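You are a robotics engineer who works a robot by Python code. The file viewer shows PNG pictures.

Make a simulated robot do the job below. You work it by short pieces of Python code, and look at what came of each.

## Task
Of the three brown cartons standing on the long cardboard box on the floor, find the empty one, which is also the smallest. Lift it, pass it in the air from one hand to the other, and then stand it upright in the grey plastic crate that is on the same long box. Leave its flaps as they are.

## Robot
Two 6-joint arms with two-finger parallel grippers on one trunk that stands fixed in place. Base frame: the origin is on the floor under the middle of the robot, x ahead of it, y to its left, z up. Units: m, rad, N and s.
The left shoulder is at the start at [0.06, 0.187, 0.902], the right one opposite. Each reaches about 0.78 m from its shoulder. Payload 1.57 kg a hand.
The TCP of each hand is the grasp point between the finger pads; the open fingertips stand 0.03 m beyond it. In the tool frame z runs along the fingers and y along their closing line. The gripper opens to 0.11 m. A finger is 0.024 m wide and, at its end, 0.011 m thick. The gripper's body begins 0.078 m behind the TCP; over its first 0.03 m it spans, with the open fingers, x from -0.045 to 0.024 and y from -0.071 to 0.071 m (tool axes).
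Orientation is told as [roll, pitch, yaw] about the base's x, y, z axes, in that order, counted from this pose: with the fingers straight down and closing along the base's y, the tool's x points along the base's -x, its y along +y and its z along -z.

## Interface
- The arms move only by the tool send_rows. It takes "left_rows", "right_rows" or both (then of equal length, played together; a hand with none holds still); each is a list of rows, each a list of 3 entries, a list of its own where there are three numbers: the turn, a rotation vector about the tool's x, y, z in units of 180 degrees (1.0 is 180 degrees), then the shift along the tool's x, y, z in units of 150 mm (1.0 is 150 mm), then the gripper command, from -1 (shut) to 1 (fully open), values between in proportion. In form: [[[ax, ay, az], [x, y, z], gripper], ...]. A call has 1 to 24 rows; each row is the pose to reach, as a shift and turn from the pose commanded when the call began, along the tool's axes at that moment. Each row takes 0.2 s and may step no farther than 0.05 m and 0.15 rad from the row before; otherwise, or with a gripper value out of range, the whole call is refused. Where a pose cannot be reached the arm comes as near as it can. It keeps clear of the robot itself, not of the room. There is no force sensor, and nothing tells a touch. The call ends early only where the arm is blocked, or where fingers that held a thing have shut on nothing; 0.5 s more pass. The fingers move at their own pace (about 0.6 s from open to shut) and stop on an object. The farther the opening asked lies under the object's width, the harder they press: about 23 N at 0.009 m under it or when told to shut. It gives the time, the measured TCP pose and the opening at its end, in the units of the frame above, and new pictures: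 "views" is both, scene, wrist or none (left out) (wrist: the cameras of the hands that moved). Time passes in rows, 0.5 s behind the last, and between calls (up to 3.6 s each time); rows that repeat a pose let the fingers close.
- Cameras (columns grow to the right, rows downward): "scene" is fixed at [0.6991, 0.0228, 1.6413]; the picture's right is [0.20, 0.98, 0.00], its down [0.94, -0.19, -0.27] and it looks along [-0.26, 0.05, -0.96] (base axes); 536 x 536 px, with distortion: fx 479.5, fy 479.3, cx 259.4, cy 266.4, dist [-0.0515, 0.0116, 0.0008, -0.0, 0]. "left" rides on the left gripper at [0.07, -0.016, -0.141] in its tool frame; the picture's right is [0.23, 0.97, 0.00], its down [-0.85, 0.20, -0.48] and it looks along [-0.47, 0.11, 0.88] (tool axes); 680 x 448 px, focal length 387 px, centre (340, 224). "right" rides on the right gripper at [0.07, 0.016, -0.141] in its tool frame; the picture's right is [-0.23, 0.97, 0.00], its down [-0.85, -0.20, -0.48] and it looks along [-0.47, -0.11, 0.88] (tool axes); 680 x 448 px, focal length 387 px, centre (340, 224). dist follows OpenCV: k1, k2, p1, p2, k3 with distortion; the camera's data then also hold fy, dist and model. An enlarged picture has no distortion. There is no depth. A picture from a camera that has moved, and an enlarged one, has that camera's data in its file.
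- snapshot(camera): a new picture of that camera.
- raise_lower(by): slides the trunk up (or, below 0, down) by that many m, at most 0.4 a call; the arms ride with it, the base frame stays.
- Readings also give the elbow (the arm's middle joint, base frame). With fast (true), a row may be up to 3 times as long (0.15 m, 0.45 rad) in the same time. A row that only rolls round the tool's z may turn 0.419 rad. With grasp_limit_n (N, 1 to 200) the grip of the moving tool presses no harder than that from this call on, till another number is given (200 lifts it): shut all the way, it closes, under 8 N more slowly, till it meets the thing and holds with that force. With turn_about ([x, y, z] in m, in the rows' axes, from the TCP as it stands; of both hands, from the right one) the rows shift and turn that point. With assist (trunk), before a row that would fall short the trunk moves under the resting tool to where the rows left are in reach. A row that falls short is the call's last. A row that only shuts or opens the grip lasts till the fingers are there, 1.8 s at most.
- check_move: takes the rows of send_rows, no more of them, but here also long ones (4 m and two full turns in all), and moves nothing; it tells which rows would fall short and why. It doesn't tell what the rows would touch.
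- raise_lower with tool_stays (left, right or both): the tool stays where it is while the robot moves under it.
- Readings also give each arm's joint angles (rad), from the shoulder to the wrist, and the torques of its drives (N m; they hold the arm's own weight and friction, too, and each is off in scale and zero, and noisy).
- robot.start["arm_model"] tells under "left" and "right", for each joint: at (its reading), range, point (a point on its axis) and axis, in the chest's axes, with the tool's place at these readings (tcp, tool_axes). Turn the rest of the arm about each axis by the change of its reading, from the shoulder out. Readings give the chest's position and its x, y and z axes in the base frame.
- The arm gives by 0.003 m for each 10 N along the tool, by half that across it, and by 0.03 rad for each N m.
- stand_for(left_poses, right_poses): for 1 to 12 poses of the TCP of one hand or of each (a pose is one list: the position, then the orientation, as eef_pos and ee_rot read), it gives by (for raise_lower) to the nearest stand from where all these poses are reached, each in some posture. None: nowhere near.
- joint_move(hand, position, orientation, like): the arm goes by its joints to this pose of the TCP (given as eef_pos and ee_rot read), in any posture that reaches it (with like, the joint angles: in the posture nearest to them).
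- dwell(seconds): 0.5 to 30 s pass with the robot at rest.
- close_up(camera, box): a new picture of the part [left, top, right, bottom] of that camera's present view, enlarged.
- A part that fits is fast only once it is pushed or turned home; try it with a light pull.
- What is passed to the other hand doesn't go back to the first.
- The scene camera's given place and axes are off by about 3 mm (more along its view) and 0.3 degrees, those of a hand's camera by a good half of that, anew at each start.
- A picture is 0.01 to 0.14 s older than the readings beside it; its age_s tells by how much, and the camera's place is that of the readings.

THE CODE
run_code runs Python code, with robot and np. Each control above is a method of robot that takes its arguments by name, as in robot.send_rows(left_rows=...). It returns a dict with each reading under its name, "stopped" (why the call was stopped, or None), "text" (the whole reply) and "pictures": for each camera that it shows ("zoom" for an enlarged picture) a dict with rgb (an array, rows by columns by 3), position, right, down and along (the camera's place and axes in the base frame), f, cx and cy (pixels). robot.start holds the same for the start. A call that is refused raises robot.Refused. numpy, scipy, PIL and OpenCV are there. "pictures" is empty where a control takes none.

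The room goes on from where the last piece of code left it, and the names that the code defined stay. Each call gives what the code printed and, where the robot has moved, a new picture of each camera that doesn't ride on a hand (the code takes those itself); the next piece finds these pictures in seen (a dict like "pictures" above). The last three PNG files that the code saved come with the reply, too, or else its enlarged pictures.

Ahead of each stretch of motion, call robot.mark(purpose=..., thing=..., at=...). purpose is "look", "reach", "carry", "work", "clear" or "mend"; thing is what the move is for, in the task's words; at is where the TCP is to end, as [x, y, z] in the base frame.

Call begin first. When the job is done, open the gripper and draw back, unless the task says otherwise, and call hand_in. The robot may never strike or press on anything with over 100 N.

Request:
begin()

```text
The code runs in /workdir/runs/start0.
time_s: 0.0
left_eef_pos: [0.3723, 0.355, 0.7904]
left_ee_rot: [0.0, 0.001, 0.0]
left_opening: 0.1098
left_joint angles: [0.494, 0.361, 0.0, 1.85, 0.0, 0.93, -0.494]
left_joint torques: [-0.86, -8.07, 1.41, -3.29, -0.02, -0.14, 0.15]
left_elbow: [0.175, 0.2501, 1.1564]
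right_eef_pos: [0.3897, -0.3135, 0.7146]
right_ee_rot: [0.001, 0.003, -0.001]
right_opening: 0.11
right_joint angles: [0.37, 0.515, 0.0, 1.96, 0.0, 0.667, -0.368]
right_joint torques: [0.39, -9.04, -0.45, -3.45, -0.02, 0.04, -0.2]
right_elbow: [0.2176, -0.2483, 1.136]
trunk travel left (down, up): [-0.43, 0.56]
chest position: [0.0006, -0.0002, 0.9021]
chest axes: [[1.0, 0.0004, -0.0011], [-0.0004, 1.0, -0.0001], [0.0011, 0.0001, 1.0]]
at 0 s; pictures: scene
```

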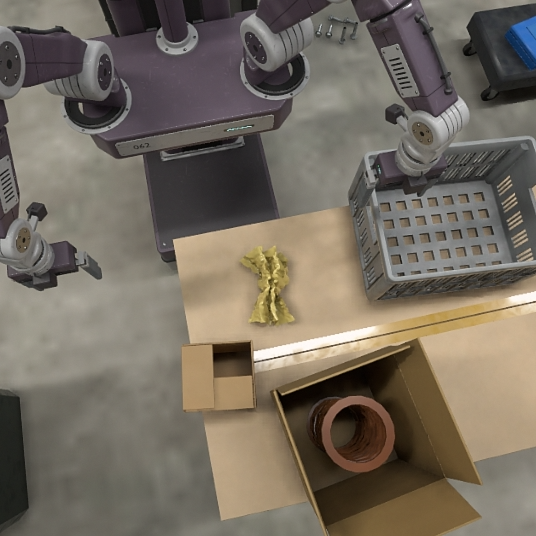

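```python
from PIL import Image
import json
s=robot.start
print(s.keys())
print(s['arm_model'])
print(s['text'])
def save(p,name):
    Image.fromarray(p['rgb'].astype(np.uint8)).save(name)
pl=robot.snapshot(camera='left')['pictures']; pr=robot.snapshot(camera='right')['pictures']
print(pl.keys(), {k:v for k,v in pl['left'].items() if k!='rgb'})
print({k:v for k,v in s['pictures']['scene'].items() if k!='rgb'})
save(pl['left'],'l0.png'); save(pr['right'],'r0.png')
z=robot.close_up(camera='scene',box=[160,320,280,440])['pictures']['zoom']
print({k:v for k,v in z.items() if k!='rgb'}, z['rgb'].shape)
save(z,'z0.png')
```

```text
dict_keys(['stopped', 'text', 'time_s', 'left_eef_pos', 'left_ee_rot', 'left_opening', 'left_joint angles', 'left_joint torques', 'left_elbow', 'right_eef_pos', 'right_ee_rot', 'right_opening', 'right_joint angles', 'right_joint torques', 'right_elbow', 'trunk travel left (down, up)', 'chest position', 'chest axes', 'pictures', 'arm_model'])
{'left': {'at': [0.49375, 0.36216, 0.0, 1.84935, 0.0, 0.93009, -0.4934], 'range': [[-2.25147, 2.25147], [-0.31416, 2.70526], [0.0, 0.0], [0.03491, 2.56563], [-2.86234, 2.86234], [-0.95993, 2.00713], [-3.00197, 3.00197]], 'point': [[0.0591, 0.1873, -0.0996], [0.059, 0.1873, 0.0004], [0.0857, 0.2017, 0.0806], [0.1753, 0.25, 0.2559], [0.2497, 0.2901, 0.2347], [0.3705, 0.355, 0.1326], [0.3705, 0.355, 0.0626]], 'axis': [[-0.0011, -0.0001, 1.0], [-0.474, 0.8805, -0.0004], [0.0, 0.0, 0.0], [-0.474, 0.8805, -0.0004], [-0.7065, -0.38, 0.597], [-0.4739, 0.8806, -0.0004], [-0.0011, -0.0001, 1.0]], 'slides': [False, False, False, False, False, False, False], 'tcp': [0.3707, 0.355, -0.1104], 'tool_axes': [[-1.0, -0.0004, -0.0011], [-0.0004, 1.0, 0.0001], [0.0011, 0.0001, -1.0]]}, 'right': {'at': [0.36914, 0.51487, 0.0, 1.95966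, -0.00017, 0.66706, -0.36914], 'range': [[-2.25147, 2.25147], [-0.31416, 2.70526], [0.0, 0.0], [0.03491, 2.56563], [-2.86234, 2.86234], [-0.95993, 2.00713], [-3.00197, 3.00197]], 'point': [[0.0591, -0.1874, -0.0996], [0.059, -0.1875, 0.0004], [0.0983, -0.2027, 0.075], [0.2171, -0.2487, 0.2328], [0.288, -0.2761, 0.1903], [0.3867, -0.3143, 0.0562], [0.3868, -0.3143, -0.0138]], 'axis': [[0.0011, 0.0001, -1.0], [0.3609, 0.9326, 0.0005], [0.0, 0.0, 0.0], [0.3609, 0.9326, 0.0005], [0.5779, -0.2232, -0.785], [0.3608, 0.9327, 0.0004], [0.0011, 0.0, -1.0]], 'slides': [False, False, False, False, False, False, False], 'tcp': [0.387, -0.3143, -0.1868], 'tool_axes': [[-1.0, 0.0, -0.0011], [0.0, 1.0, 0.0], [0.0011, 0.0, -1.0]]}}
time_s: 0.0
left_eef_pos: [0.3723, 0.355, 0.7904]
left_ee_rot: [0.0, 0.001, 0.0]
left_opening: 0.1098
left_joint angles: [0.494, 0.361, 0.0, 1.85, 0.0, 0.93, -0.494]
left_joint torques: [-0.86, -8.07, 1.41, -3.29, -0.02, -0.14, 0.15]
left_elbow: [0.175, 0.2501, 1.1564]
right_eef_pos: [0.3897, -0.3135, 0.7146]
right_ee_rot: [0.001, 0.003, -0.001]
right_opening: 0.11
right_joint angles: [0.37, 0.515, 0.0, 1.96, 0.0, 0.667, -0.368]
right_joint torques: [0.39, -9.04, -0.45, -3.45, -0.02, 0.04, -0.2]
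right_elbow: [0.2176, -0.2483, 1.136]
trunk travel left (down, up): [-0.43, 0.56]
chest position: [0.0006, -0.0002, 0.9021]
chest axes: [[1.0, 0.0004, -0.0011], [-0.0004, 1.0, -0.0001], [0.0011, 0.0001, 1.0]]
dict_keys(['left']) {'position': array([0.3013, 0.3387, 0.9309]), 'right': array([-2.276e-01,  9.738e-01, -5.000e-04]), 'down': array([0.856 , 0.2003, 0.4766]), 'along': array([ 0.4642,  0.1081, -0.8791]), 'f': 386.9, 'cx': 340.0, 'cy': 224.0, 'age_s': 0.049}
{'position': array([0.6991, 0.0228, 1.6413]), 'right': array([0.2019, 0.9794, 0.    ]), 'down': array([ 0.9433, -0.1945, -0.2691]), 'along': array([-0.2635,  0.0543, -0.9631]), 'f': 479.5, 'cx': 259.4, 'cy': 266.4, 'fy': 479.3, 'dist': array([-0.0515,  0.0116,  0.0008, -0.    ,  0.    ]), 'model': 'radial', 'age_s': 0.028}
{'position': array([0.6991, 0.0228, 1.6413]), 'right': array([0.2019, 0.9794, 0.    ]), 'down': array([ 0.9433, -0.1945, -0.2691]), 'along': array([-0.2635,  0.0543, -0.9631]), 'f': 2116.3, 'cx': 443.3, 'cy': -236.8, 'age_s': 0.028} (536, 536, 3)
at 0 s; pictures: l0.png, r0.png, z0.png
```

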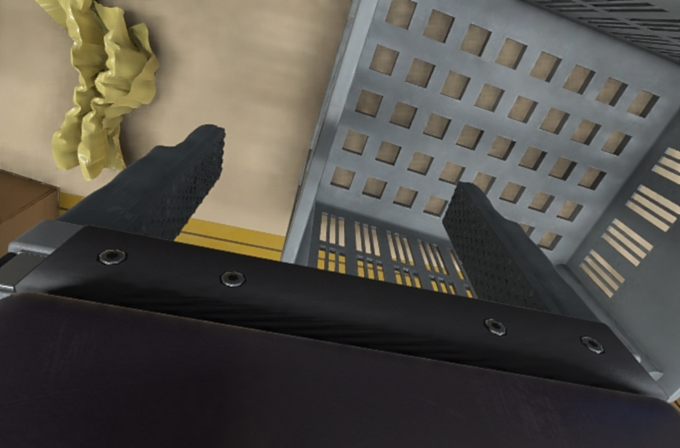

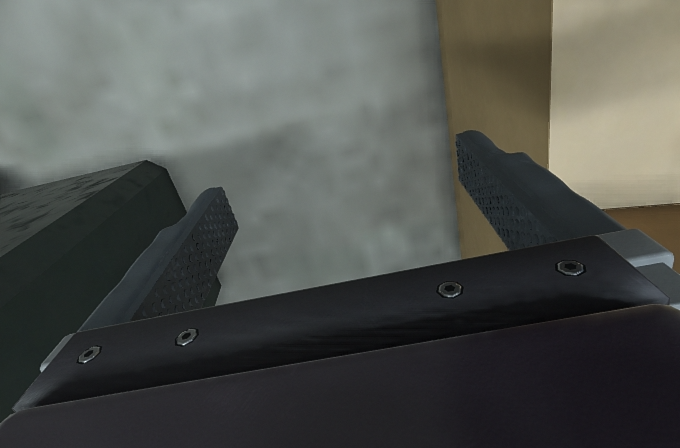

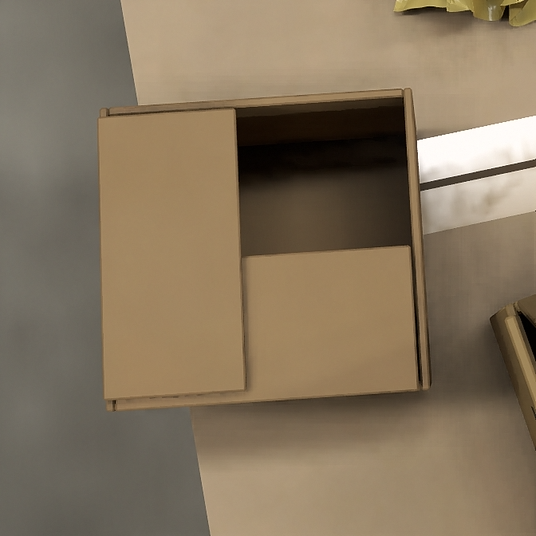

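```python
sc=robot.snapshot(camera='scene')['pictures']['scene']
Image.fromarray(sc['rgb']).resize((1072,1072),Image.LANCZOS).save('s0.png')
z1=robot.close_up(camera='scene',box=[172,330,264,422])['pictures']['zoom']
im=z1['rgb'].astype(float)/255
Image.fromarray((im**0.55*255).astype(np.uint8)).resize((1072,1072),Image.LANCZOS).save('z1.png')
z2=robot.close_up(camera='scene',box=[336,120,536,320])['pictures']['zoom']
Image.fromarray(z2['rgb']).resize((1072,1072),Image.LANCZOS).save('z2.png')
for z in (z1,z2): print({k:v for k,v in z.items() if k!='rgb'})
```

```text
{'position': array([0.6991, 0.0228, 1.6413]), 'right': array([0.2019, 0.9794, 0.    ]), 'down': array([ 0.9433, -0.1945, -0.2691]), 'along': array([-0.2635,  0.0543, -0.9631]), 'f': 2763.3, 'cx': 508.0, 'cy': -366.8, 'age_s': 0.028}
{'position': array([0.6991, 0.0228, 1.6413]), 'right': array([0.2019, 0.9794, 0.    ]), 'down': array([ 0.9433, -0.1945, -0.2691]), 'along': array([-0.2635,  0.0543, -0.9631]), 'f': 1248.8, 'cx': -200.0, 'cy': 392.2, 'age_s': 0.028}
at 0 s; pictures: s0.png, z1.png, z2.png
```

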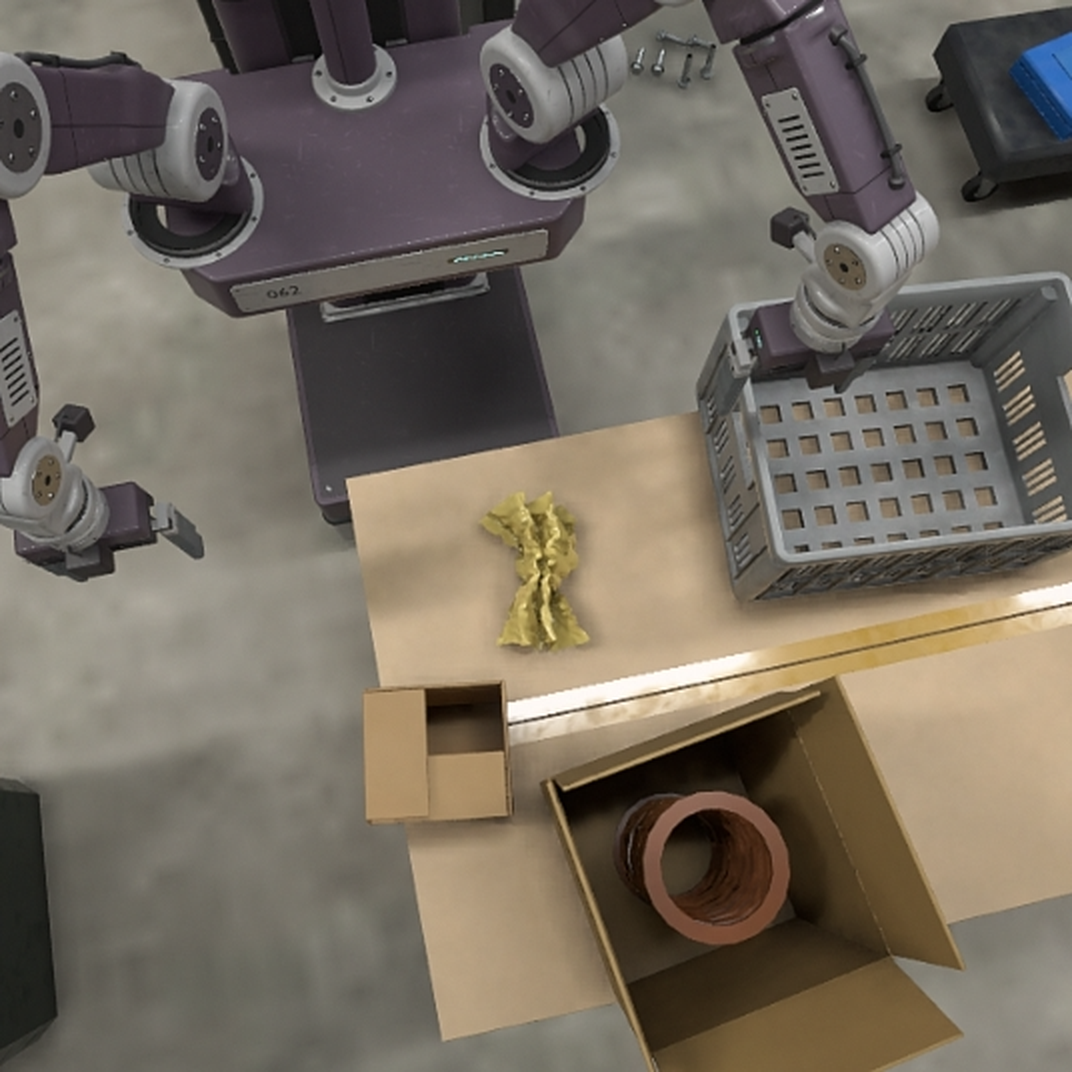

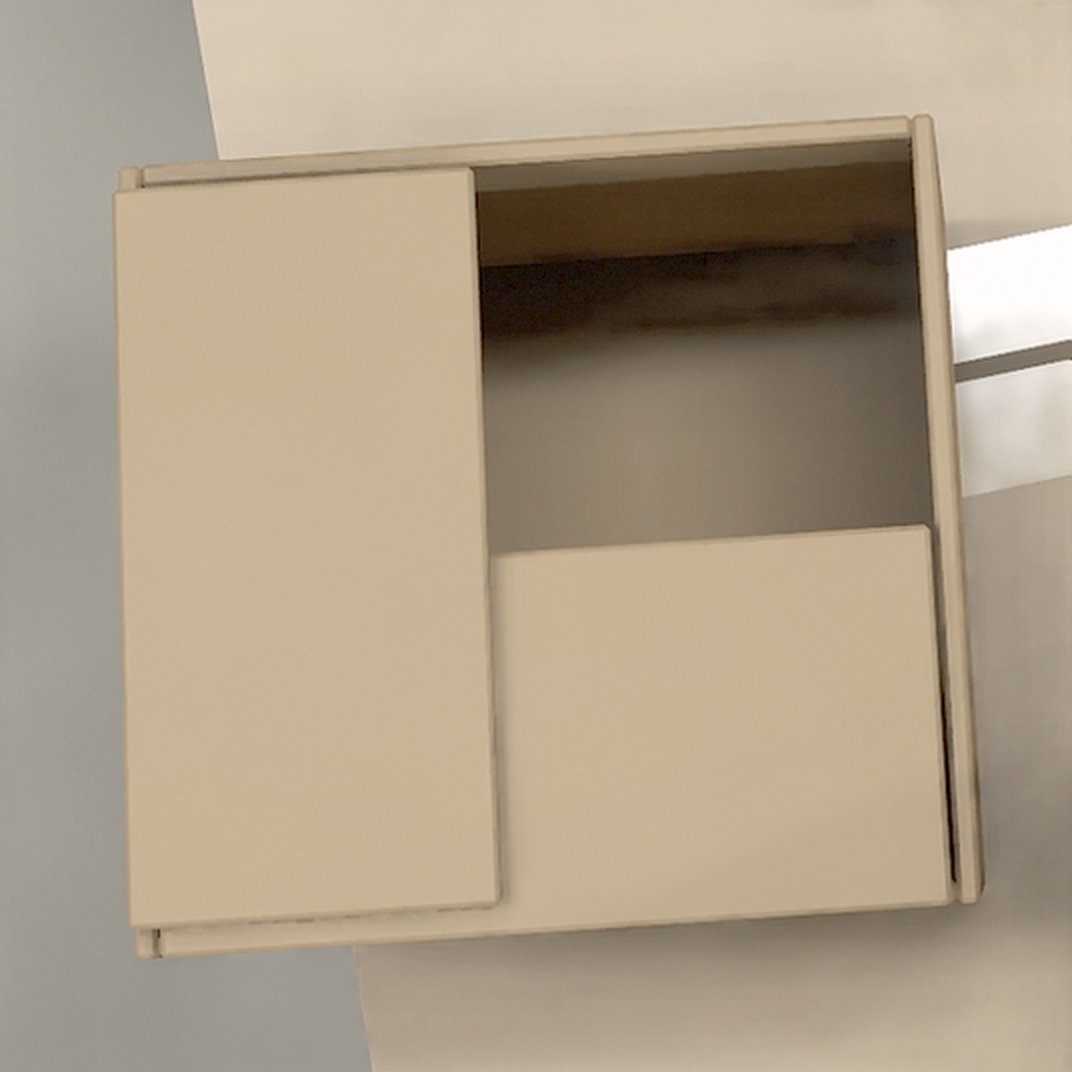

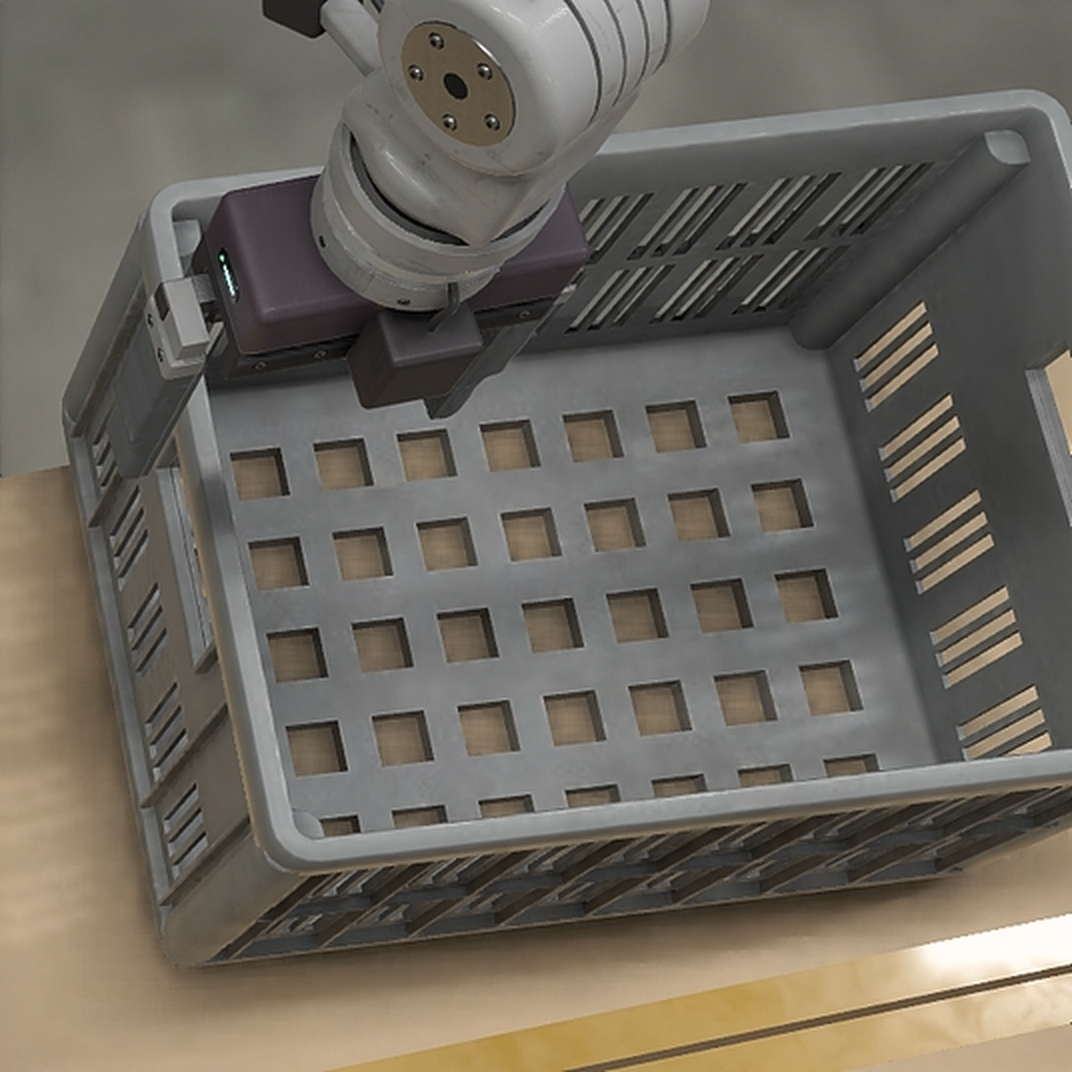

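```python
import cv2
from scipy.spatial.transform import Rotation as Rot
def ray(p,u,v):
    fx=p['f']; fy=p.get('fy',fx)
    if 'dist' in p:
        K=np.array([[fx,0,p['cx']],[0,fy,p['cy']],[0,0,1]])
        x,y=cv2.undistortPoints(np.array([[[u,v]]],float),K,np.array(p['dist'],float))[0,0]
    else: x=(u-p['cx'])/fx; y=(v-p['cy'])/fy
    d=np.array(p['along'])+x*np.array(p['right'])+y*np.array(p['down'])
    return np.array(p['position']),d/np.linalg.norm(d)
def atz(p,u,v,z):
    o,d=ray(p,u,v); return o+d*(z-o[2])/d[2]
def proj(p,X):
    X=np.atleast_2d(X)-p['position']
    x=X@p['right']/(X@p['along']); y=X@p['down']/(X@p['along'])
    if 'dist' in p:
        k1,k2,p1,p2,k3=p['dist']; r2=x*x+y*y; f=1+k1*r2+k2*r2*r2
        x,y=x*f+2*p1*x*y+p2*(r2+2*x*x), y*f+p1*(r2+2*y*y)+2*p2*x*y
    return np.c_[p['cx']+p['f']*x,p['cy']+p.get('fy',p['f'])*y]
def tri(*rs):
    A=np.zeros((3,3));b=np.zeros(3)
    for o,d in rs:
        M=np.eye(3)-np.outer(d,d);A+=M;b+=M@o
    X=np.linalg.solve(A,b)
    return X,[np.linalg.norm((np.eye(3)-np.outer(d,d))@(X-o)) for o,d in rs]
np.set_printoptions(precision=4,suppress=True)
L0=pl['left'];R0=pr['right']
Image.fromarray(L0['rgb']).resize((1360,896),Image.LANCZOS).save('l0b.png')
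Image.fromarray(R0['rgb']).resize((1360,896),Image.LANCZOS).save('r0b.png')
z3=robot.close_up(camera='left',box=[0,130,140,270])['pictures']['zoom']; save(z3,'z3.png'); print(z3['rgb'].shape)
print(R0['position'],R0['along'])
```

```text
(448, 680, 3)
[ 0.318  -0.298   0.8546] [ 0.4648 -0.1082 -0.8788]
at 0 s; pictures: l0b.png, r0b.png, z3.png
```

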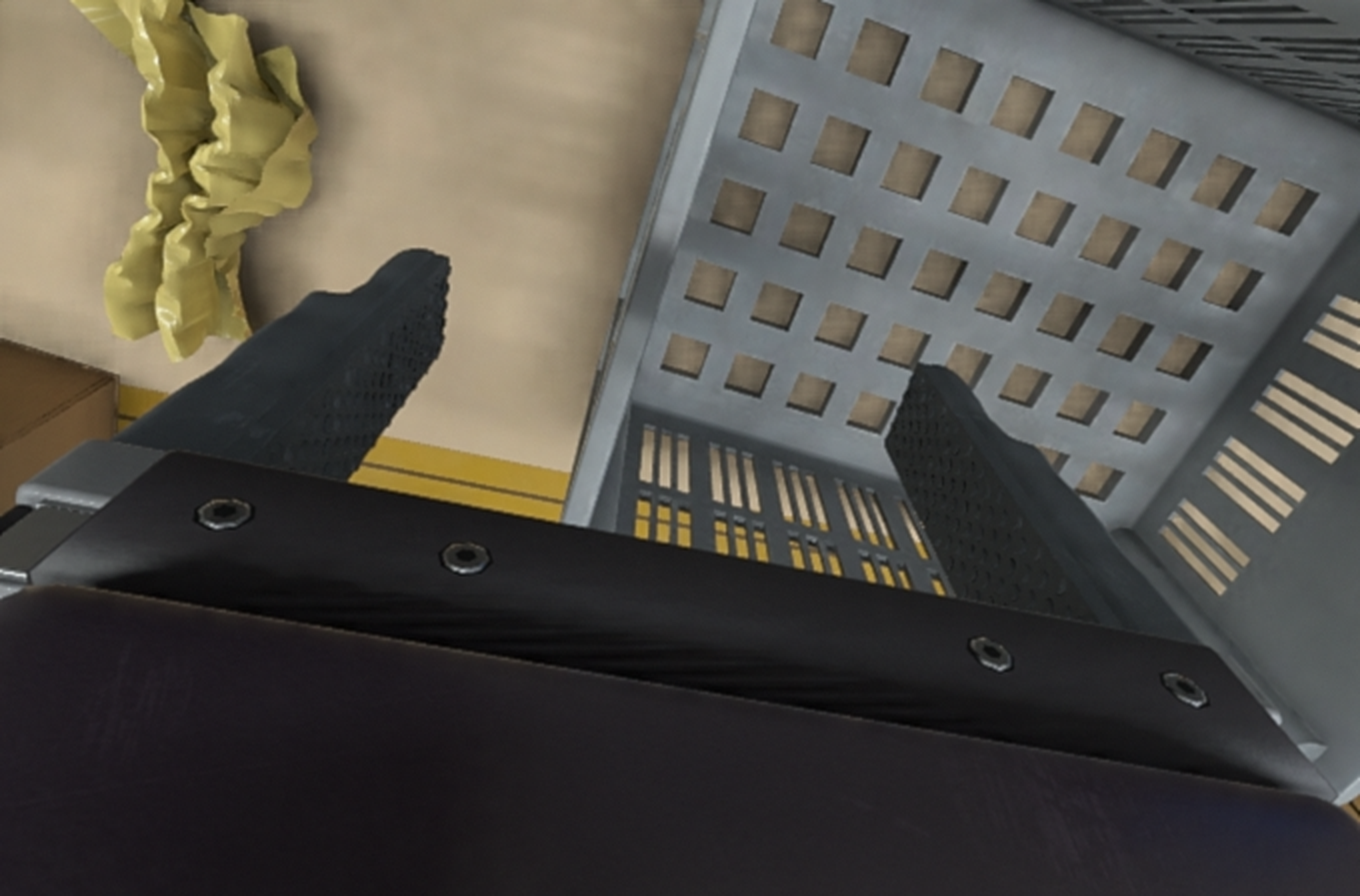

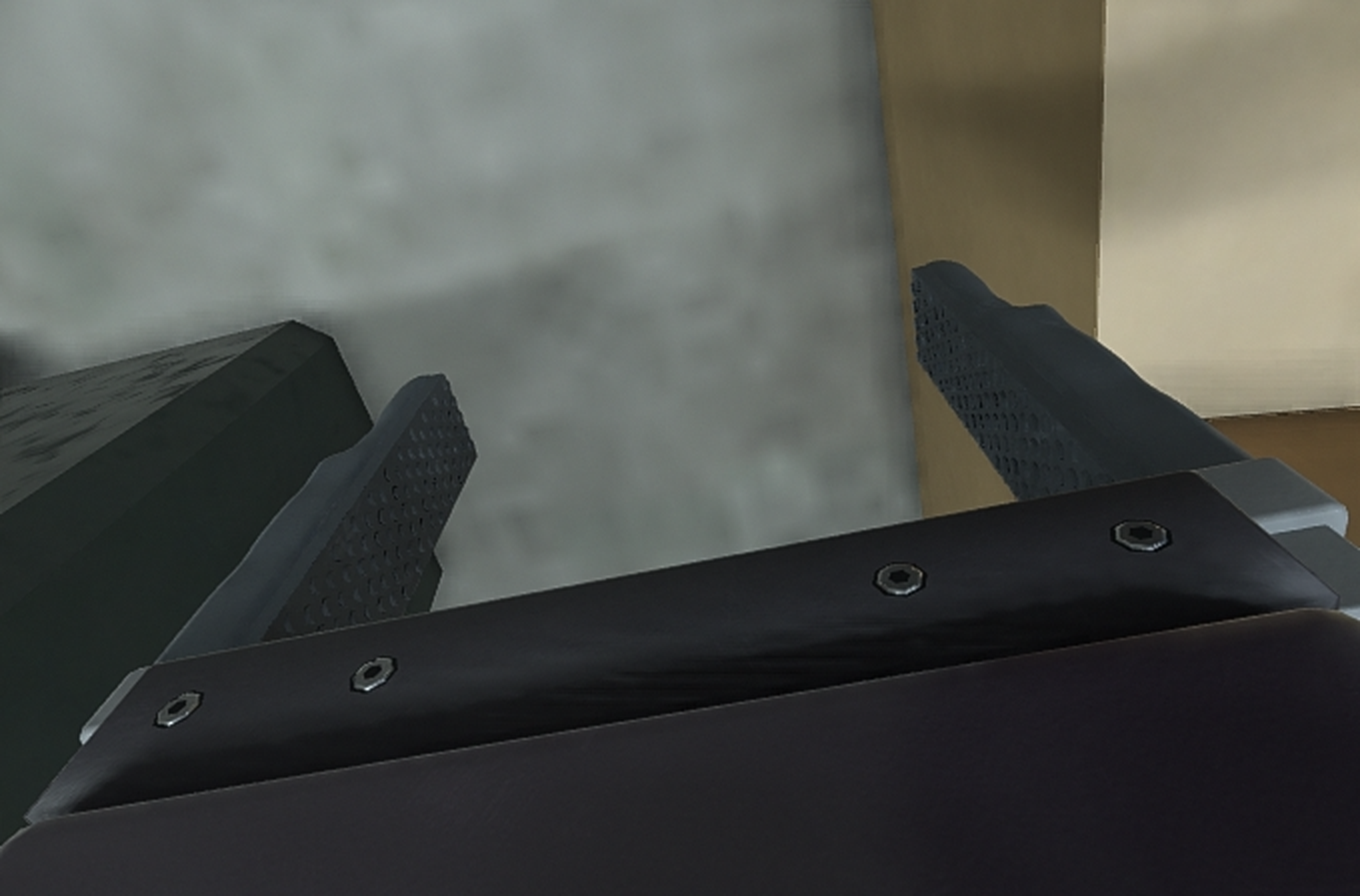

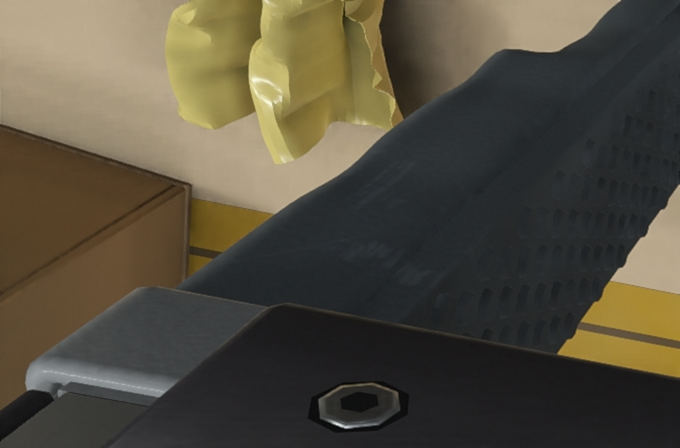

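```python
h=lambda u,v:((u+.5)/2-.5,(v+.5)/2-.5)
for a,b in [((1286,180),(729,395)),((1319,194),(778,391)),((1289,236),(788,438)),((1137,401),(801,665)),((1166,409),(850,660)),((1143,443),(861,710))]:
    print(tri(ray(L0,*h(*a)),ray(z2,*h(*b))))
# long box right edge
def plane(p,a,b):
    o,d1=ray(p,*a);_,d2=ray(p,*b);n=np.cross(d1,d2);return o,n/np.linalg.norm(n)
def hit(r,pl_): 
    o,d=r;q,n=pl_;return o+d*((q-o)@n)/(d@n)
P=plane(R0,h(1105,0),h(1096,335))
for uv in [(347,479),(441,1039)]: print('edge',hit(ray(sc,*h(*uv)),P))
print('floor edge',atz(R0,*h(872,0),0),atz(R0,*h(921,510),0))
# tape centre line
P=plane(L0,h(365,464),h(562,501))
for uv in [(510,723),(1070,605)]: print('tape',hit(ray(sc,*h(*uv)),P))
for z in (0.35,0.37,0.39):
    print(z,'carton corner L',atz(z3,191,184,z),'R',atz(R0,*h(1208,419),z),atz(R0,*h(1359,407),z),'scene bottom',atz(z1,*h(945,225),z),atz(z1,*h(985,890),z))
```

```text
(array([0.296 , 0.6878, 0.4772]), [np.float64(0.001255562027987038), np.float64(0.0012555620279871371)])
(array([0.2981, 0.7143, 0.4734]), [np.float64(0.001953376514967342), np.float64(0.0019533765149674868)])
(array([0.3234, 0.7113, 0.4734]), [np.float64(0.001530938710410609), np.float64(0.001530938710410808)])
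(array([0.44  , 0.6764, 0.4758]), [np.float64(0.00168931829873349), np.float64(0.00168931829873356)])
(array([0.442 , 0.7021, 0.4717]), [np.float64(0.0027056937252539597), np.float64(0.0027056937252540425)])
(array([0.4678, 0.698 , 0.4738]), [np.float64(0.0022681975931483464), np.float64(0.00226819759314836)])
edge [ 0.2604 -0.115   0.4646]
edge [ 0.9372 -0.1162  0.4641]
floor edge [ 0.3364 -0.1142  0.    ] [ 0.9312 -0.1164  0.    ]
tape [0.6085 0.03   0.4677]
tape [0.6098 0.7591 0.4567]
0.35 carton corner L [ 0.6461 -0.0489  0.35  ] R [0.6482 0.0189 0.35  ] [0.6628 0.1241 0.35  ] scene bottom [0.5679 0.0329 0.35  ] [0.7144 0.0124 0.35  ]
0.37 carton corner L [ 0.6343 -0.0355  0.37  ] R [0.6351 0.0064 0.37  ] [0.6491 0.1074 0.37  ] scene bottom [0.5699 0.0328 0.37  ] [0.7142 0.0125 0.37  ]
0.39 carton corner L [ 0.6224 -0.0222  0.39  ] R [ 0.622  -0.0062  0.39  ] [0.6355 0.0907 0.39  ] scene bottom [0.572  0.0326 0.39  ] [0.714  0.0127 0.39  ]
at 0 s; pictures: none, as the robot has not moved
```

```python
z=0.463
print(z,'carton corner L',atz(z3,191,184,z),atz(z3,0,124,z),atz(z3,188,280,z),'R',atz(R0,*h(1208,419),z),atz(R0,*h(1359,407),z),'scene bottom',atz(z1,*h(945,225),z),atz(z1,*h(985,890),z))
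print('inside bottom edge',atz(z1,*h(480,267),z+.004),atz(z1,*h(850,243),z+.004))
for z in (0.55,0.58,0.6,0.62,0.65):
    print(z,[atz(z1,*h(*uv),z) for uv in [(120,166),(932,115),(975,903),(137,958)]])
print('crate')
for z in (0.463,0.6,0.63,0.66,0.69):
    print(z,[atz(z2,*h(*uv),z) for uv in [(150,185),(1050,85),(275,875),(165,965),(62,410)]])
print('big')
for z in (0.463,0.7,0.8,0.9):
    print(z,[atz(sc,*h(*uv),z) for uv in [(543,782),(562,789),(820,692),(835,678),(963,968),(890,955),(790,705),(738,770),(795,918),(655,1070)]])
z4=robot.close_up(camera='scene',box=[260,320,490,536])['pictures']['zoom']
im=z4['rgb'].astype(float)/255
Image.fromarray((im**0.6*255).astype(np.uint8)).resize((1072,1072),Image.LANCZOS).save('z4.png')
z5=robot.close_up(camera='left',box=[580,340,680,440])['pictures']['zoom']; save(z5,'z5.png')
```

```text
0.463 carton corner L [0.5791 0.0265 0.463 ] [ 0.5692 -0.0449  0.463 ] [0.626  0.0204 0.463 ] R [ 0.5742 -0.052   0.463 ] [0.5856 0.0296 0.463 ] scene bottom [0.5794 0.032  0.463 ] [0.7131 0.0133 0.463 ]
inside bottom edge [ 0.5686 -0.0654  0.467 ] [0.5794 0.0117 0.467 ]
0.55 [array([ 0.5443, -0.1248,  0.55  ]), array([0.5667, 0.0331, 0.55  ]), array([0.714 , 0.0117, 0.55  ]), array([ 0.6918, -0.1453,  0.55  ])]
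0.58 [array([ 0.5486, -0.1208,  0.58  ]), array([0.5704, 0.0328, 0.58  ]), array([0.7136, 0.012 , 0.58  ]), array([ 0.692 , -0.1407,  0.58  ])]
0.6 [array([ 0.5514, -0.1181,  0.6   ]), array([0.5728, 0.0326, 0.6   ]), array([0.7133, 0.0122, 0.6   ]), array([ 0.6921, -0.1376,  0.6   ])]
0.62 [array([ 0.5543, -0.1154,  0.62  ]), array([0.5752, 0.0324, 0.62  ]), array([0.713 , 0.0124, 0.62  ]), array([ 0.6923, -0.1346,  0.62  ])]
0.65 [array([ 0.5585, -0.1113,  0.65  ]), array([0.5789, 0.0322, 0.65  ]), array([0.7126, 0.0127, 0.65  ]), array([ 0.6925, -0.1299,  0.65  ])]
crate
0.463 [array([0.1146, 0.4379, 0.463 ]), array([0.154 , 0.9217, 0.463 ]), array([0.4872, 0.4004, 0.463 ]), array([0.5194, 0.3366, 0.463 ]), array([0.2294, 0.3605, 0.463 ])]
0.6 [array([0.1826, 0.3896, 0.6   ]), array([0.2174, 0.8172, 0.6   ]), array([0.5118, 0.3565, 0.6   ]), array([0.5403, 0.3001, 0.6   ]), array([0.284 , 0.3213, 0.6   ])]
0.63 [array([0.1975, 0.379 , 0.63  ]), array([0.2312, 0.7943, 0.63  ]), array([0.5172, 0.3469, 0.63  ]), array([0.5449, 0.2921, 0.63  ]), array([0.296 , 0.3127, 0.63  ])]
0.66 [array([0.2124, 0.3685, 0.66  ]), array([0.2451, 0.7714, 0.66  ]), array([0.5226, 0.3373, 0.66  ]), array([0.5494, 0.2841, 0.66  ]), array([0.308 , 0.3041, 0.66  ])]
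0.69 [array([0.2272, 0.3579, 0.69  ]), array([0.259 , 0.7485, 0.69  ]), array([0.528 , 0.3277, 0.69  ]), array([0.554 , 0.2761, 0.69  ]), array([0.3199, 0.2955, 0.69  ])]
big
0.463 [array([0.6842, 0.0547, 0.463 ]), array([0.6967, 0.0752, 0.463 ]), array([0.6491, 0.4096, 0.463 ]), array([0.6364, 0.4327, 0.463 ]), array([0.9892, 0.485 , 0.463 ]), array([0.9572, 0.4058, 0.463 ]), array([0.6567, 0.369 , 0.463 ]), array([0.7184, 0.2866, 0.463 ]), array([0.8947, 0.3087, 0.463 ]), array([1.0176, 0.112 , 0.463 ])]
0.7 [array([0.6872, 0.0483, 0.7   ]), array([0.6972, 0.0646, 0.7   ]), array([0.6592, 0.3318, 0.7   ]), array([0.649 , 0.3503, 0.7   ]), array([0.9308, 0.392 , 0.7   ]), array([0.9053, 0.3288, 0.7   ]), array([0.6652, 0.2994, 0.7   ]), array([0.7145, 0.2336, 0.7   ]), array([0.8553, 0.2512, 0.7   ]), array([0.9535, 0.0941, 0.7   ])]
0.8 [array([0.6885, 0.0456, 0.8   ]), array([0.6974, 0.0602, 0.8   ]), array([0.6634, 0.299 , 0.8   ]), array([0.6543, 0.3155, 0.8   ]), array([0.9062, 0.3528, 0.8   ]), array([0.8834, 0.2963, 0.8   ]), array([0.6688, 0.27  , 0.8   ]), array([0.7129, 0.2112, 0.8   ]), array([0.8387, 0.227 , 0.8   ]), array([0.9265, 0.0865, 0.8   ])]
0.9 [array([0.6897, 0.0429, 0.9   ]), array([0.6976, 0.0558, 0.9   ]), array([0.6676, 0.2662, 0.9   ]), array([0.6597, 0.2807, 0.9   ]), array([0.8816, 0.3136, 0.9   ]), array([0.8615, 0.2638, 0.9   ]), array([0.6724, 0.2406, 0.9   ]), array([0.7112, 0.1888, 0.9   ]), array([0.8221, 0.2027, 0.9   ]), array([0.8995, 0.0789, 0.9   ])]
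at 0 s; pictures: z4.png, z5.png
```

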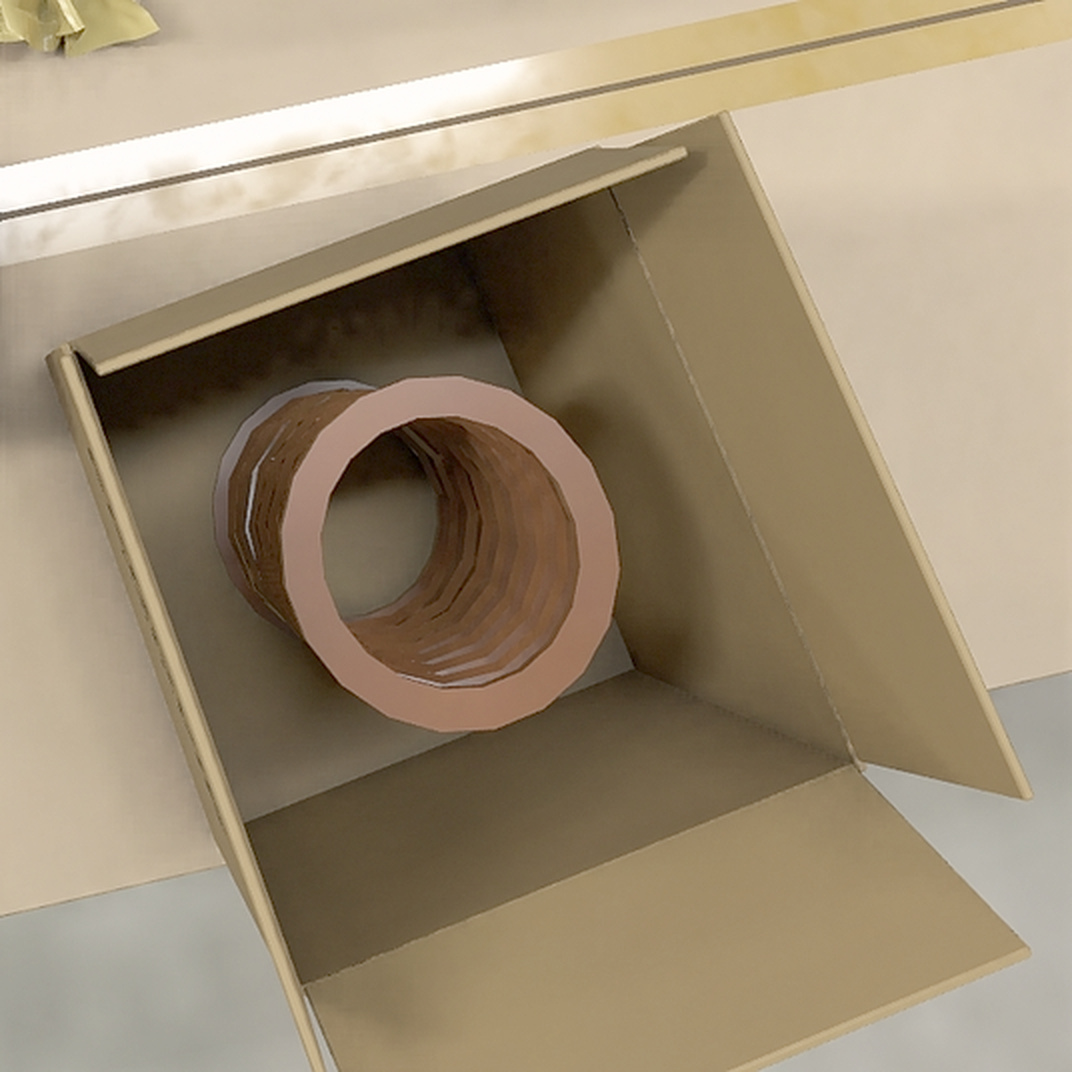

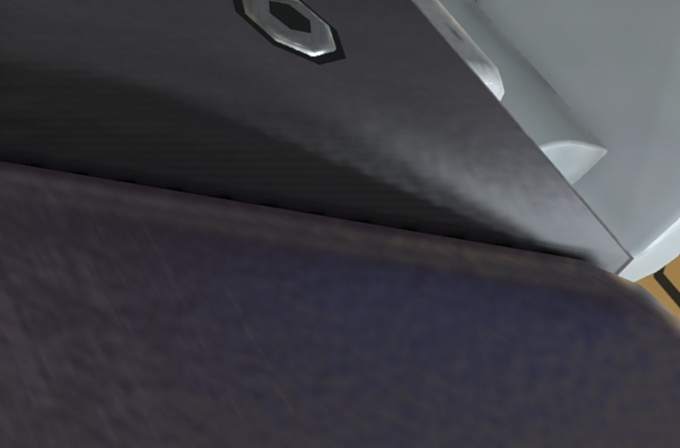

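```python
R_DOWN=np.array([[-1,0,0],[0,1,0],[0,0,-1.]])
def Rof(rpy): return Rot.from_euler('xyz',rpy).as_matrix()@R_DOWN
def rpyof(R): return Rot.from_matrix(R@R_DOWN.T).as_euler('xyz')
def boxpts(lo,hi): return np.array([[x,y,z] for x in (lo[0],hi[0]) for y in (lo[1],hi[1]) for z in (lo[2],hi[2])])
EDG=[(0,1),(2,3),(4,5),(6,7),(0,2),(1,3),(4,6),(5,7),(0,4),(1,5),(2,6),(3,7)]
def drawbox(img,p,pts,k,col):
    uv=(proj(p,pts)+.5)*k-.5
    for a,b in EDG: cv2.line(img,tuple(int(round(t)) for t in uv[a]),tuple(int(round(t)) for t in uv[b]),col,1,cv2.LINE_AA)
def big(p,k=2,g=1.0):
    im=((p['rgb']/255.)**g*255).astype(np.uint8)
    return np.ascontiguousarray(np.array(Image.fromarray(im).resize((im.shape[1]*k,im.shape[0]*k),Image.LANCZOS)))
for hand,box in (('right',[0,190,115,305]),('left',[355,90,475,210])):
    zz=robot.close_up(camera='scene',box=box)['pictures']['zoom']
    img=big(zz,2,0.7)
    Rm=Rof(s[hand+'_ee_rot']);p0=np.array(s[hand+'_eef_pos'])
    for lo,hi,c in [((-.045,-.071,-.108),(.024,.071,-.078),(255,0,0)),((-.012,.055,-.078),(.012,.066,.03),(0,255,0)),((-.012,-.066,-.078),(.012,-.055,.03),(0,255,0))]:
        drawbox(img,zz,boxpts(lo,hi)@Rm.T+p0,2,c)
    c=np.array([.07,.016 if hand=='right' else -.016,-.141])
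    drawbox(img,zz,boxpts(c-.002,c+.002)@Rm.T+p0,2,(255,255,0))
    Image.fromarray(img).save(f'g_{hand}.png')
    globals()['zg_'+hand]=zz
```

```text
at 0 s; pictures: g_right.png, g_left.png
```

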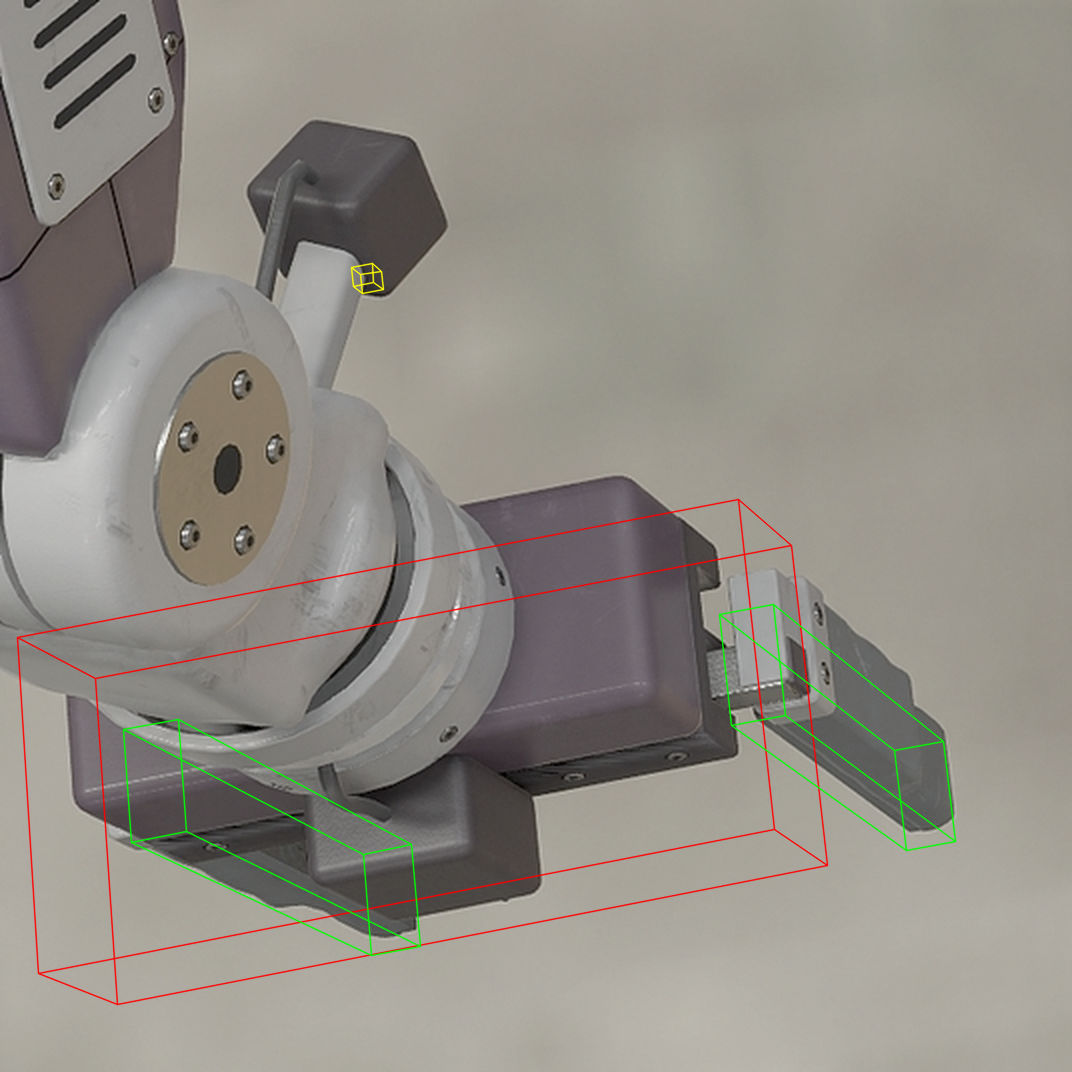

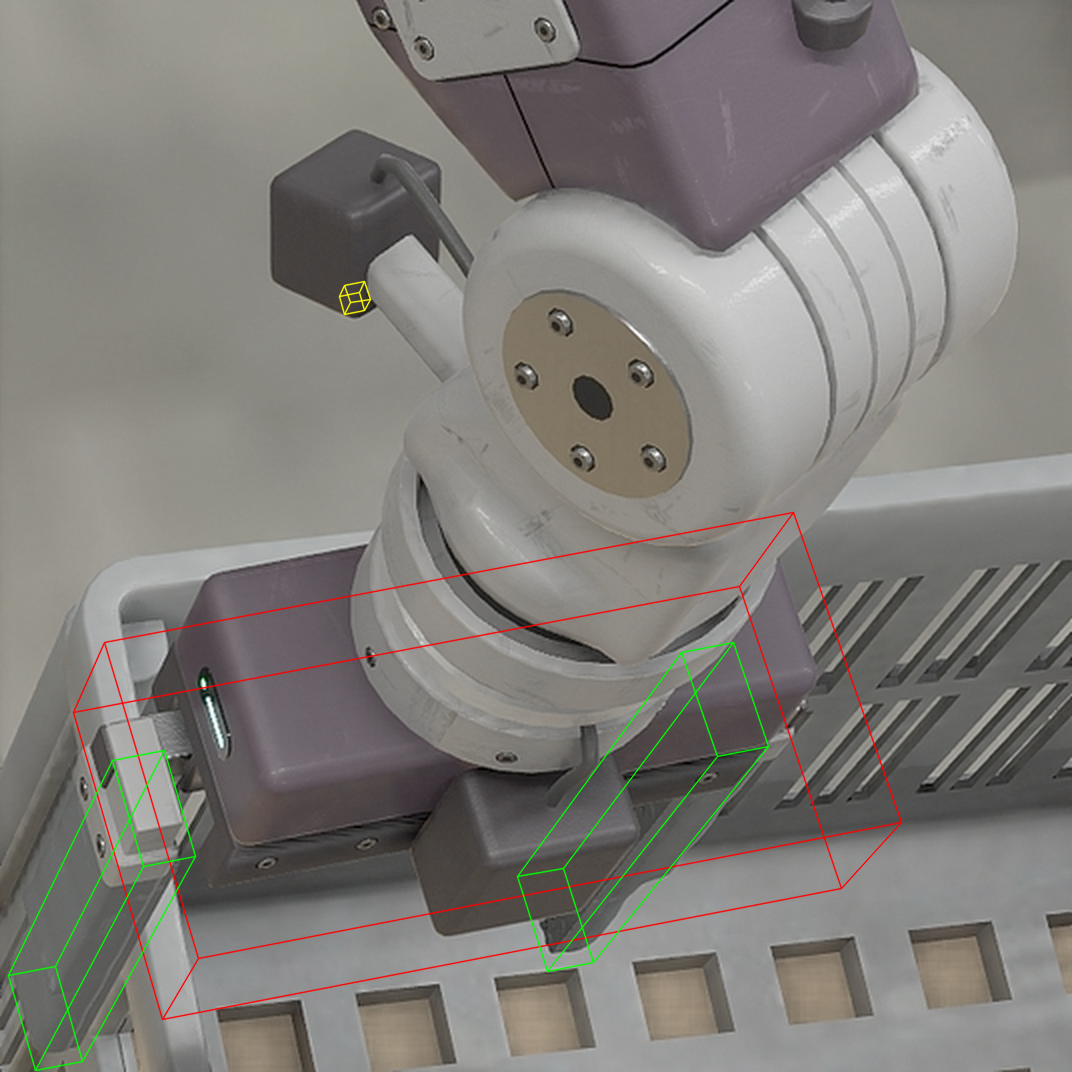

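```python
from scipy.optimize import least_squares
from scipy.spatial.transform import Slerp
AM=s['arm_model']
def fk(hand,q,chest=np.array([0.0006,-0.0002,0.9021])):
    m=AM[hand];R=np.eye(3);t=np.zeros(3);pts=[]
    for i in range(7):
        a=np.array(m['axis'][i]);p=np.array(m['point'][i]);pts.append(R@p+t+chest)
        if np.linalg.norm(a)<.5: continue
        Ri=Rot.from_rotvec(a/np.linalg.norm(a)*(q[i]-m['at'][i])).as_matrix()
        t=t+R@(p-Ri@p);R=R@Ri
    return R@np.array(m['tcp'])+t+chest,R@np.array(m['tool_axes']).T,np.array(pts)
IDX=[0,1,3,4,5,6]
def ik(hand,p,R,q0):
    rg=np.array(AM[hand]['range'])[IDX]
    def f(x):
        q=np.zeros(7);q[IDX]=x;pp,RR,_=fk(hand,q)
        return np.r_[pp-p,0.3*Rot.from_matrix(RR@R.T).as_rotvec()]
    r=least_squares(f,np.clip(np.array(q0)[IDX],rg[:,0]+1e-3,rg[:,1]-1e-3),bounds=(rg[:,0],rg[:,1]))
    q=np.zeros(7);q[IDX]=r.x;return q,np.linalg.norm(r.fun)
cmd={k:(np.array(s[k+'_eef_pos']),Rof(s[k+'_ee_rot'])) for k in ('left','right')}
def g_of(w): return float(np.clip(w/0.055-1,-1,1))
def rows_of(hand,path):
    p0,R0_=cmd[hand]
    return [[(Rot.from_matrix(R0_.T@R).as_rotvec()/np.pi).tolist(),(R0_.T@(p-p0)/0.15).tolist(),g_of(w)] for p,R,w in path]
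Z=np.array([0,0,1.])
def frame(yaw): return np.array([np.cos(yaw),np.sin(yaw),0]),np.array([np.sin(yaw),-np.cos(yaw),0])
def graspA(O,yaw,th=np.radians(45),vc=0.050,l=0.010):
    u,v=frame(yaw);zt=-v*np.sin(th)-Z*np.cos(th);R=np.c_[np.cross(u,zt),u,zt]
    return O+0.002*u+vc*v+l*zt,R
def graspB(O,yaw,uc=0.05,l=0.010):
    u,v=frame(yaw);R=np.c_[-u,-v,-Z]
    return O+uc*u+0.002*v-l*Z,R
P=plane(L0,h(703,0),h(563,520))
for uv in [(140,225),(262,840)]: print('rim outer',hit(ray(z2,*h(*uv)),P))
P=plane(L0,h(757,0),h(588,525))
for uv in [(178,260),(288,800)]: print('rim inner',hit(ray(z2,*h(*uv)),P))
O=np.array([.579,.031,.655]);yaw=np.radians(-8.1)
pA,RA=graspA(O,yaw);print(pA,rpyof(RA))
q=s['right_joint angles'];pre=pA-0.11*RA[:,2]
sl=Slerp([0,1],Rot.from_matrix([cmd['right'][1],RA]))
for t in np.linspace(0,1,6):
    q,e=ik('right',cmd['right'][0]*(1-t)+pre*t,sl(t).as_matrix(),q);print(q,round(e,4))
q,e=ik('right',pA,RA,q);print('grasp',q,e)
for OH,yh in [((.38,.12,.88),-8),((.38,.14,.88),-20),((.40,.10,.86),-8)]:
    OH=np.array(OH);yh=np.radians(yh)
    a=graspA(OH,yh);b=graspB(OH,yh)
    print(ik('right',*a,q),ik('left',*b,s['left_joint angles']))
    r=robot.check_move(right_rows=rows_of('right',[(*a,0.004),(*a,0.004)]),left_rows=rows_of('left',[(b[0]+[0,0,.08],b[1],0.03),(*b,0.03)]))
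    print(r['text'])
```

```text
rim outer [0.2495 0.3454 0.7003]
rim outer [0.5111 0.3302 0.6786]
rim inner [0.2654 0.3589 0.694 ]
rim inner [0.5011 0.3387 0.6968]
[ 0.5749 -0.0118  0.6479] [ 0.      0.7854 -1.7122]
[ 0.364   0.5232  0.      1.9474 -0.001   0.6752 -0.3623] 0.0
[ 0.2939  0.6628  0.      1.6811  0.1445  0.9389 -0.0632] 0.0
[0.2558 0.8021 0.     1.4401 0.3057 1.1352 0.2344] 0.0
[0.2281 0.9205 0.     1.2582 0.4841 1.2418 0.539 ] 0.0
[0.1961 1.0007 0.     1.1655 0.6784 1.2422 0.8327] 0.0
[0.1473 1.038  0.     1.1659 0.8895 1.1435 1.0898] 0.0
grasp [-0.0118  1.2466  0.      1.0536  0.9926  0.9871  1.0842] 1.6866907353247092e-08
(array([-0.3131,  0.204 ,  0.    ,  2.0421,  1.0566,  0.8191,  1.2935]), np.float64(2.7711097392923276e-09)) (array([-0.2027,  0.3468,  0.    ,  1.5434,  0.0004,  1.2524,  0.0629]), np.float64(2.601818911623346e-12))
every row is in reach
(array([-0.4659,  0.1152,  0.    ,  2.1631,  1.1733,  0.5543,  1.4417]), np.float64(6.39658860095717e-14)) (array([-0.1781,  0.33  ,  0.    ,  1.5688,  0.0004,  1.2439, -0.1711]), np.float64(9.257334237379355e-13))
every row is in reach
(array([-0.2346,  0.2839,  0.    ,  2.0181,  1.0769,  0.8445,  1.1882]), np.float64(2.2282588819838826e-10)) (array([-0.2415,  0.447 ,  0.    ,  1.467 ,  0.0004,  1.2287,  0.1017]), np.float64(1.2262249267483266e-10))
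every row is in reach
at 0 s; pictures: scene
```

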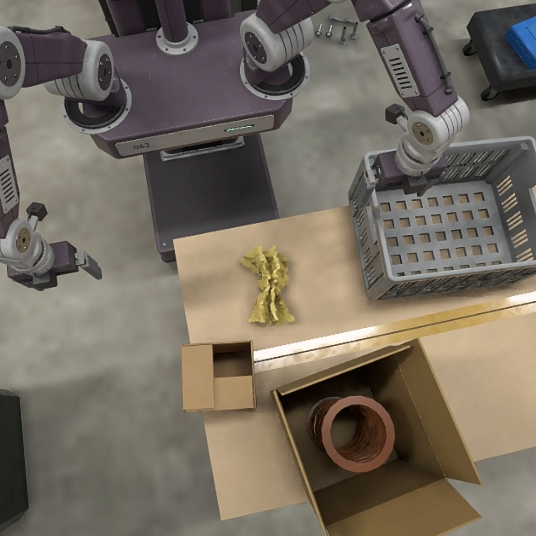

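```python
OH=np.array((.38,.12,.90));yh=np.radians(-8)
a=graspA(OH,yh);b=graspB(OH,yh)
for d in (0.0,0.01,0.02,0.03,0.05,0.09):
    r=robot.check_move(right_rows=rows_of('right',[(*a,0.004),(*a,0.004)]),left_rows=rows_of('left',[(b[0]+[0,0,.08],b[1],0.03),(b[0]-[0,d,0],b[1],0.03)]))
    print(d,r['text'])
```

```text
0.0 every row is in reach
0.01 every row is in reach
0.02 every row is in reach
0.03 every row is in reach
0.05 every row is in reach
0.09 left hand would fall short: row 2 (row 2: the arm would meet the other arm; short by 0.004 m and 0.0 rad; another posture of the arm reaches the last pose; with assist the robot looks for a place from which the rows are in reach)
at 0 s; pictures: scene
```

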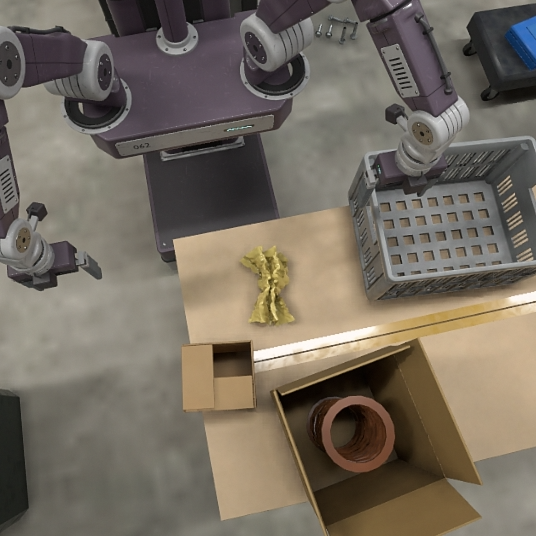

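```python
from math import comb
def ease(n): 
    t=np.arange(1,n+1)/n; return 0.5-0.5*np.cos(np.pi*t)
def bez(P,t):
    n=len(P)-1;return sum(comb(n,i)*(1-t)**(n-i)*t**i*np.array(P[i],float) for i in range(n+1))
wid={'left':0.11,'right':0.11}
def mk(hand,ctrl,R1,w1,n):
    p0,R0_=cmd[hand];sl=Slerp([0,1],Rot.from_matrix([R0_,R1]));w0=wid[hand]
    return [(bez([p0]+list(ctrl),t),sl(min(t,1)).as_matrix(),w0+(w1-w0)*t) for t in ease(n)]
def go(views='wrist',check=True,kw={},**paths):
    args={k+'_rows':rows_of(k,v) for k,v in paths.items()}
    if check:
        t=robot.check_move(**args)['text']
        if 'every row' not in t: print('CHECK',t);return None
    r=robot.send_rows(views=views,**args,**kw)
    for k,v in paths.items():
        cmd[k]=(v[-1][0],v[-1][1]);wid[k]=v[-1][2]
        print(k,'err',np.array(r[k+'_eef_pos'])-cmd[k][0],Rot.from_matrix(Rof(r[k+'_ee_rot'])@cmd[k][1].T).as_rotvec())
    print('stopped',r['stopped']);print(r['text']);return r
pre=pA-0.105*RA[:,2]
path=mk('right',[(0.50,-0.20,0.78),pre],RA,0.036,21)
robot.mark(purpose='reach',thing='the smallest, empty carton',at=pA.tolist())
r1=go(right=path)
W1=r1['pictures']['right']
Image.fromarray(big(W1,2,0.7)).save('w1.png')
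```

```text
right err [-0.0031  0.0001  0.    ] [-0.0022 -0.0061  0.0058]
stopped None
time_s: 5.2
left_eef_pos: [0.3721, 0.3555, 0.7906]
left_ee_rot: [0.0, 0.001, 0.0]
left_opening: 0.1098
left_joint angles: [0.496, 0.36, 0.0, 1.85, 0.0, 0.932, -0.494]
left_joint torques: [-0.98, -7.96, 1.38, -3.29, -0.04, -0.15, 0.17]
left_elbow: [0.1761, 0.2497, 1.1575]
right_eef_pos: [0.5614, -0.0852, 0.7222]
right_ee_rot: [0.009, 0.784, -1.7]
right_opening: 0.0373
right_joint angles: [0.143, 1.023, 0.0, 1.203, 0.899, 1.126, 1.063]
right_joint torques: [0.3, -12.73, -0.35, -4.04, 0.68, 0.44, -0.1]
right_elbow: [0.3191, -0.2276, 1.0213]
right joints allow a turn about the tool's z of: [1.92, -4.014]
trunk travel left (down, up): [-0.43, 0.56]
chest position: [0.001, 0.0, 0.9021]
chest axes: [[1.0, 0.0, -0.0016], [0.0, 1.0, -0.0004], [0.0016, 0.0004, 1.0]]
at 5 s; pictures: scene, w1.png
```

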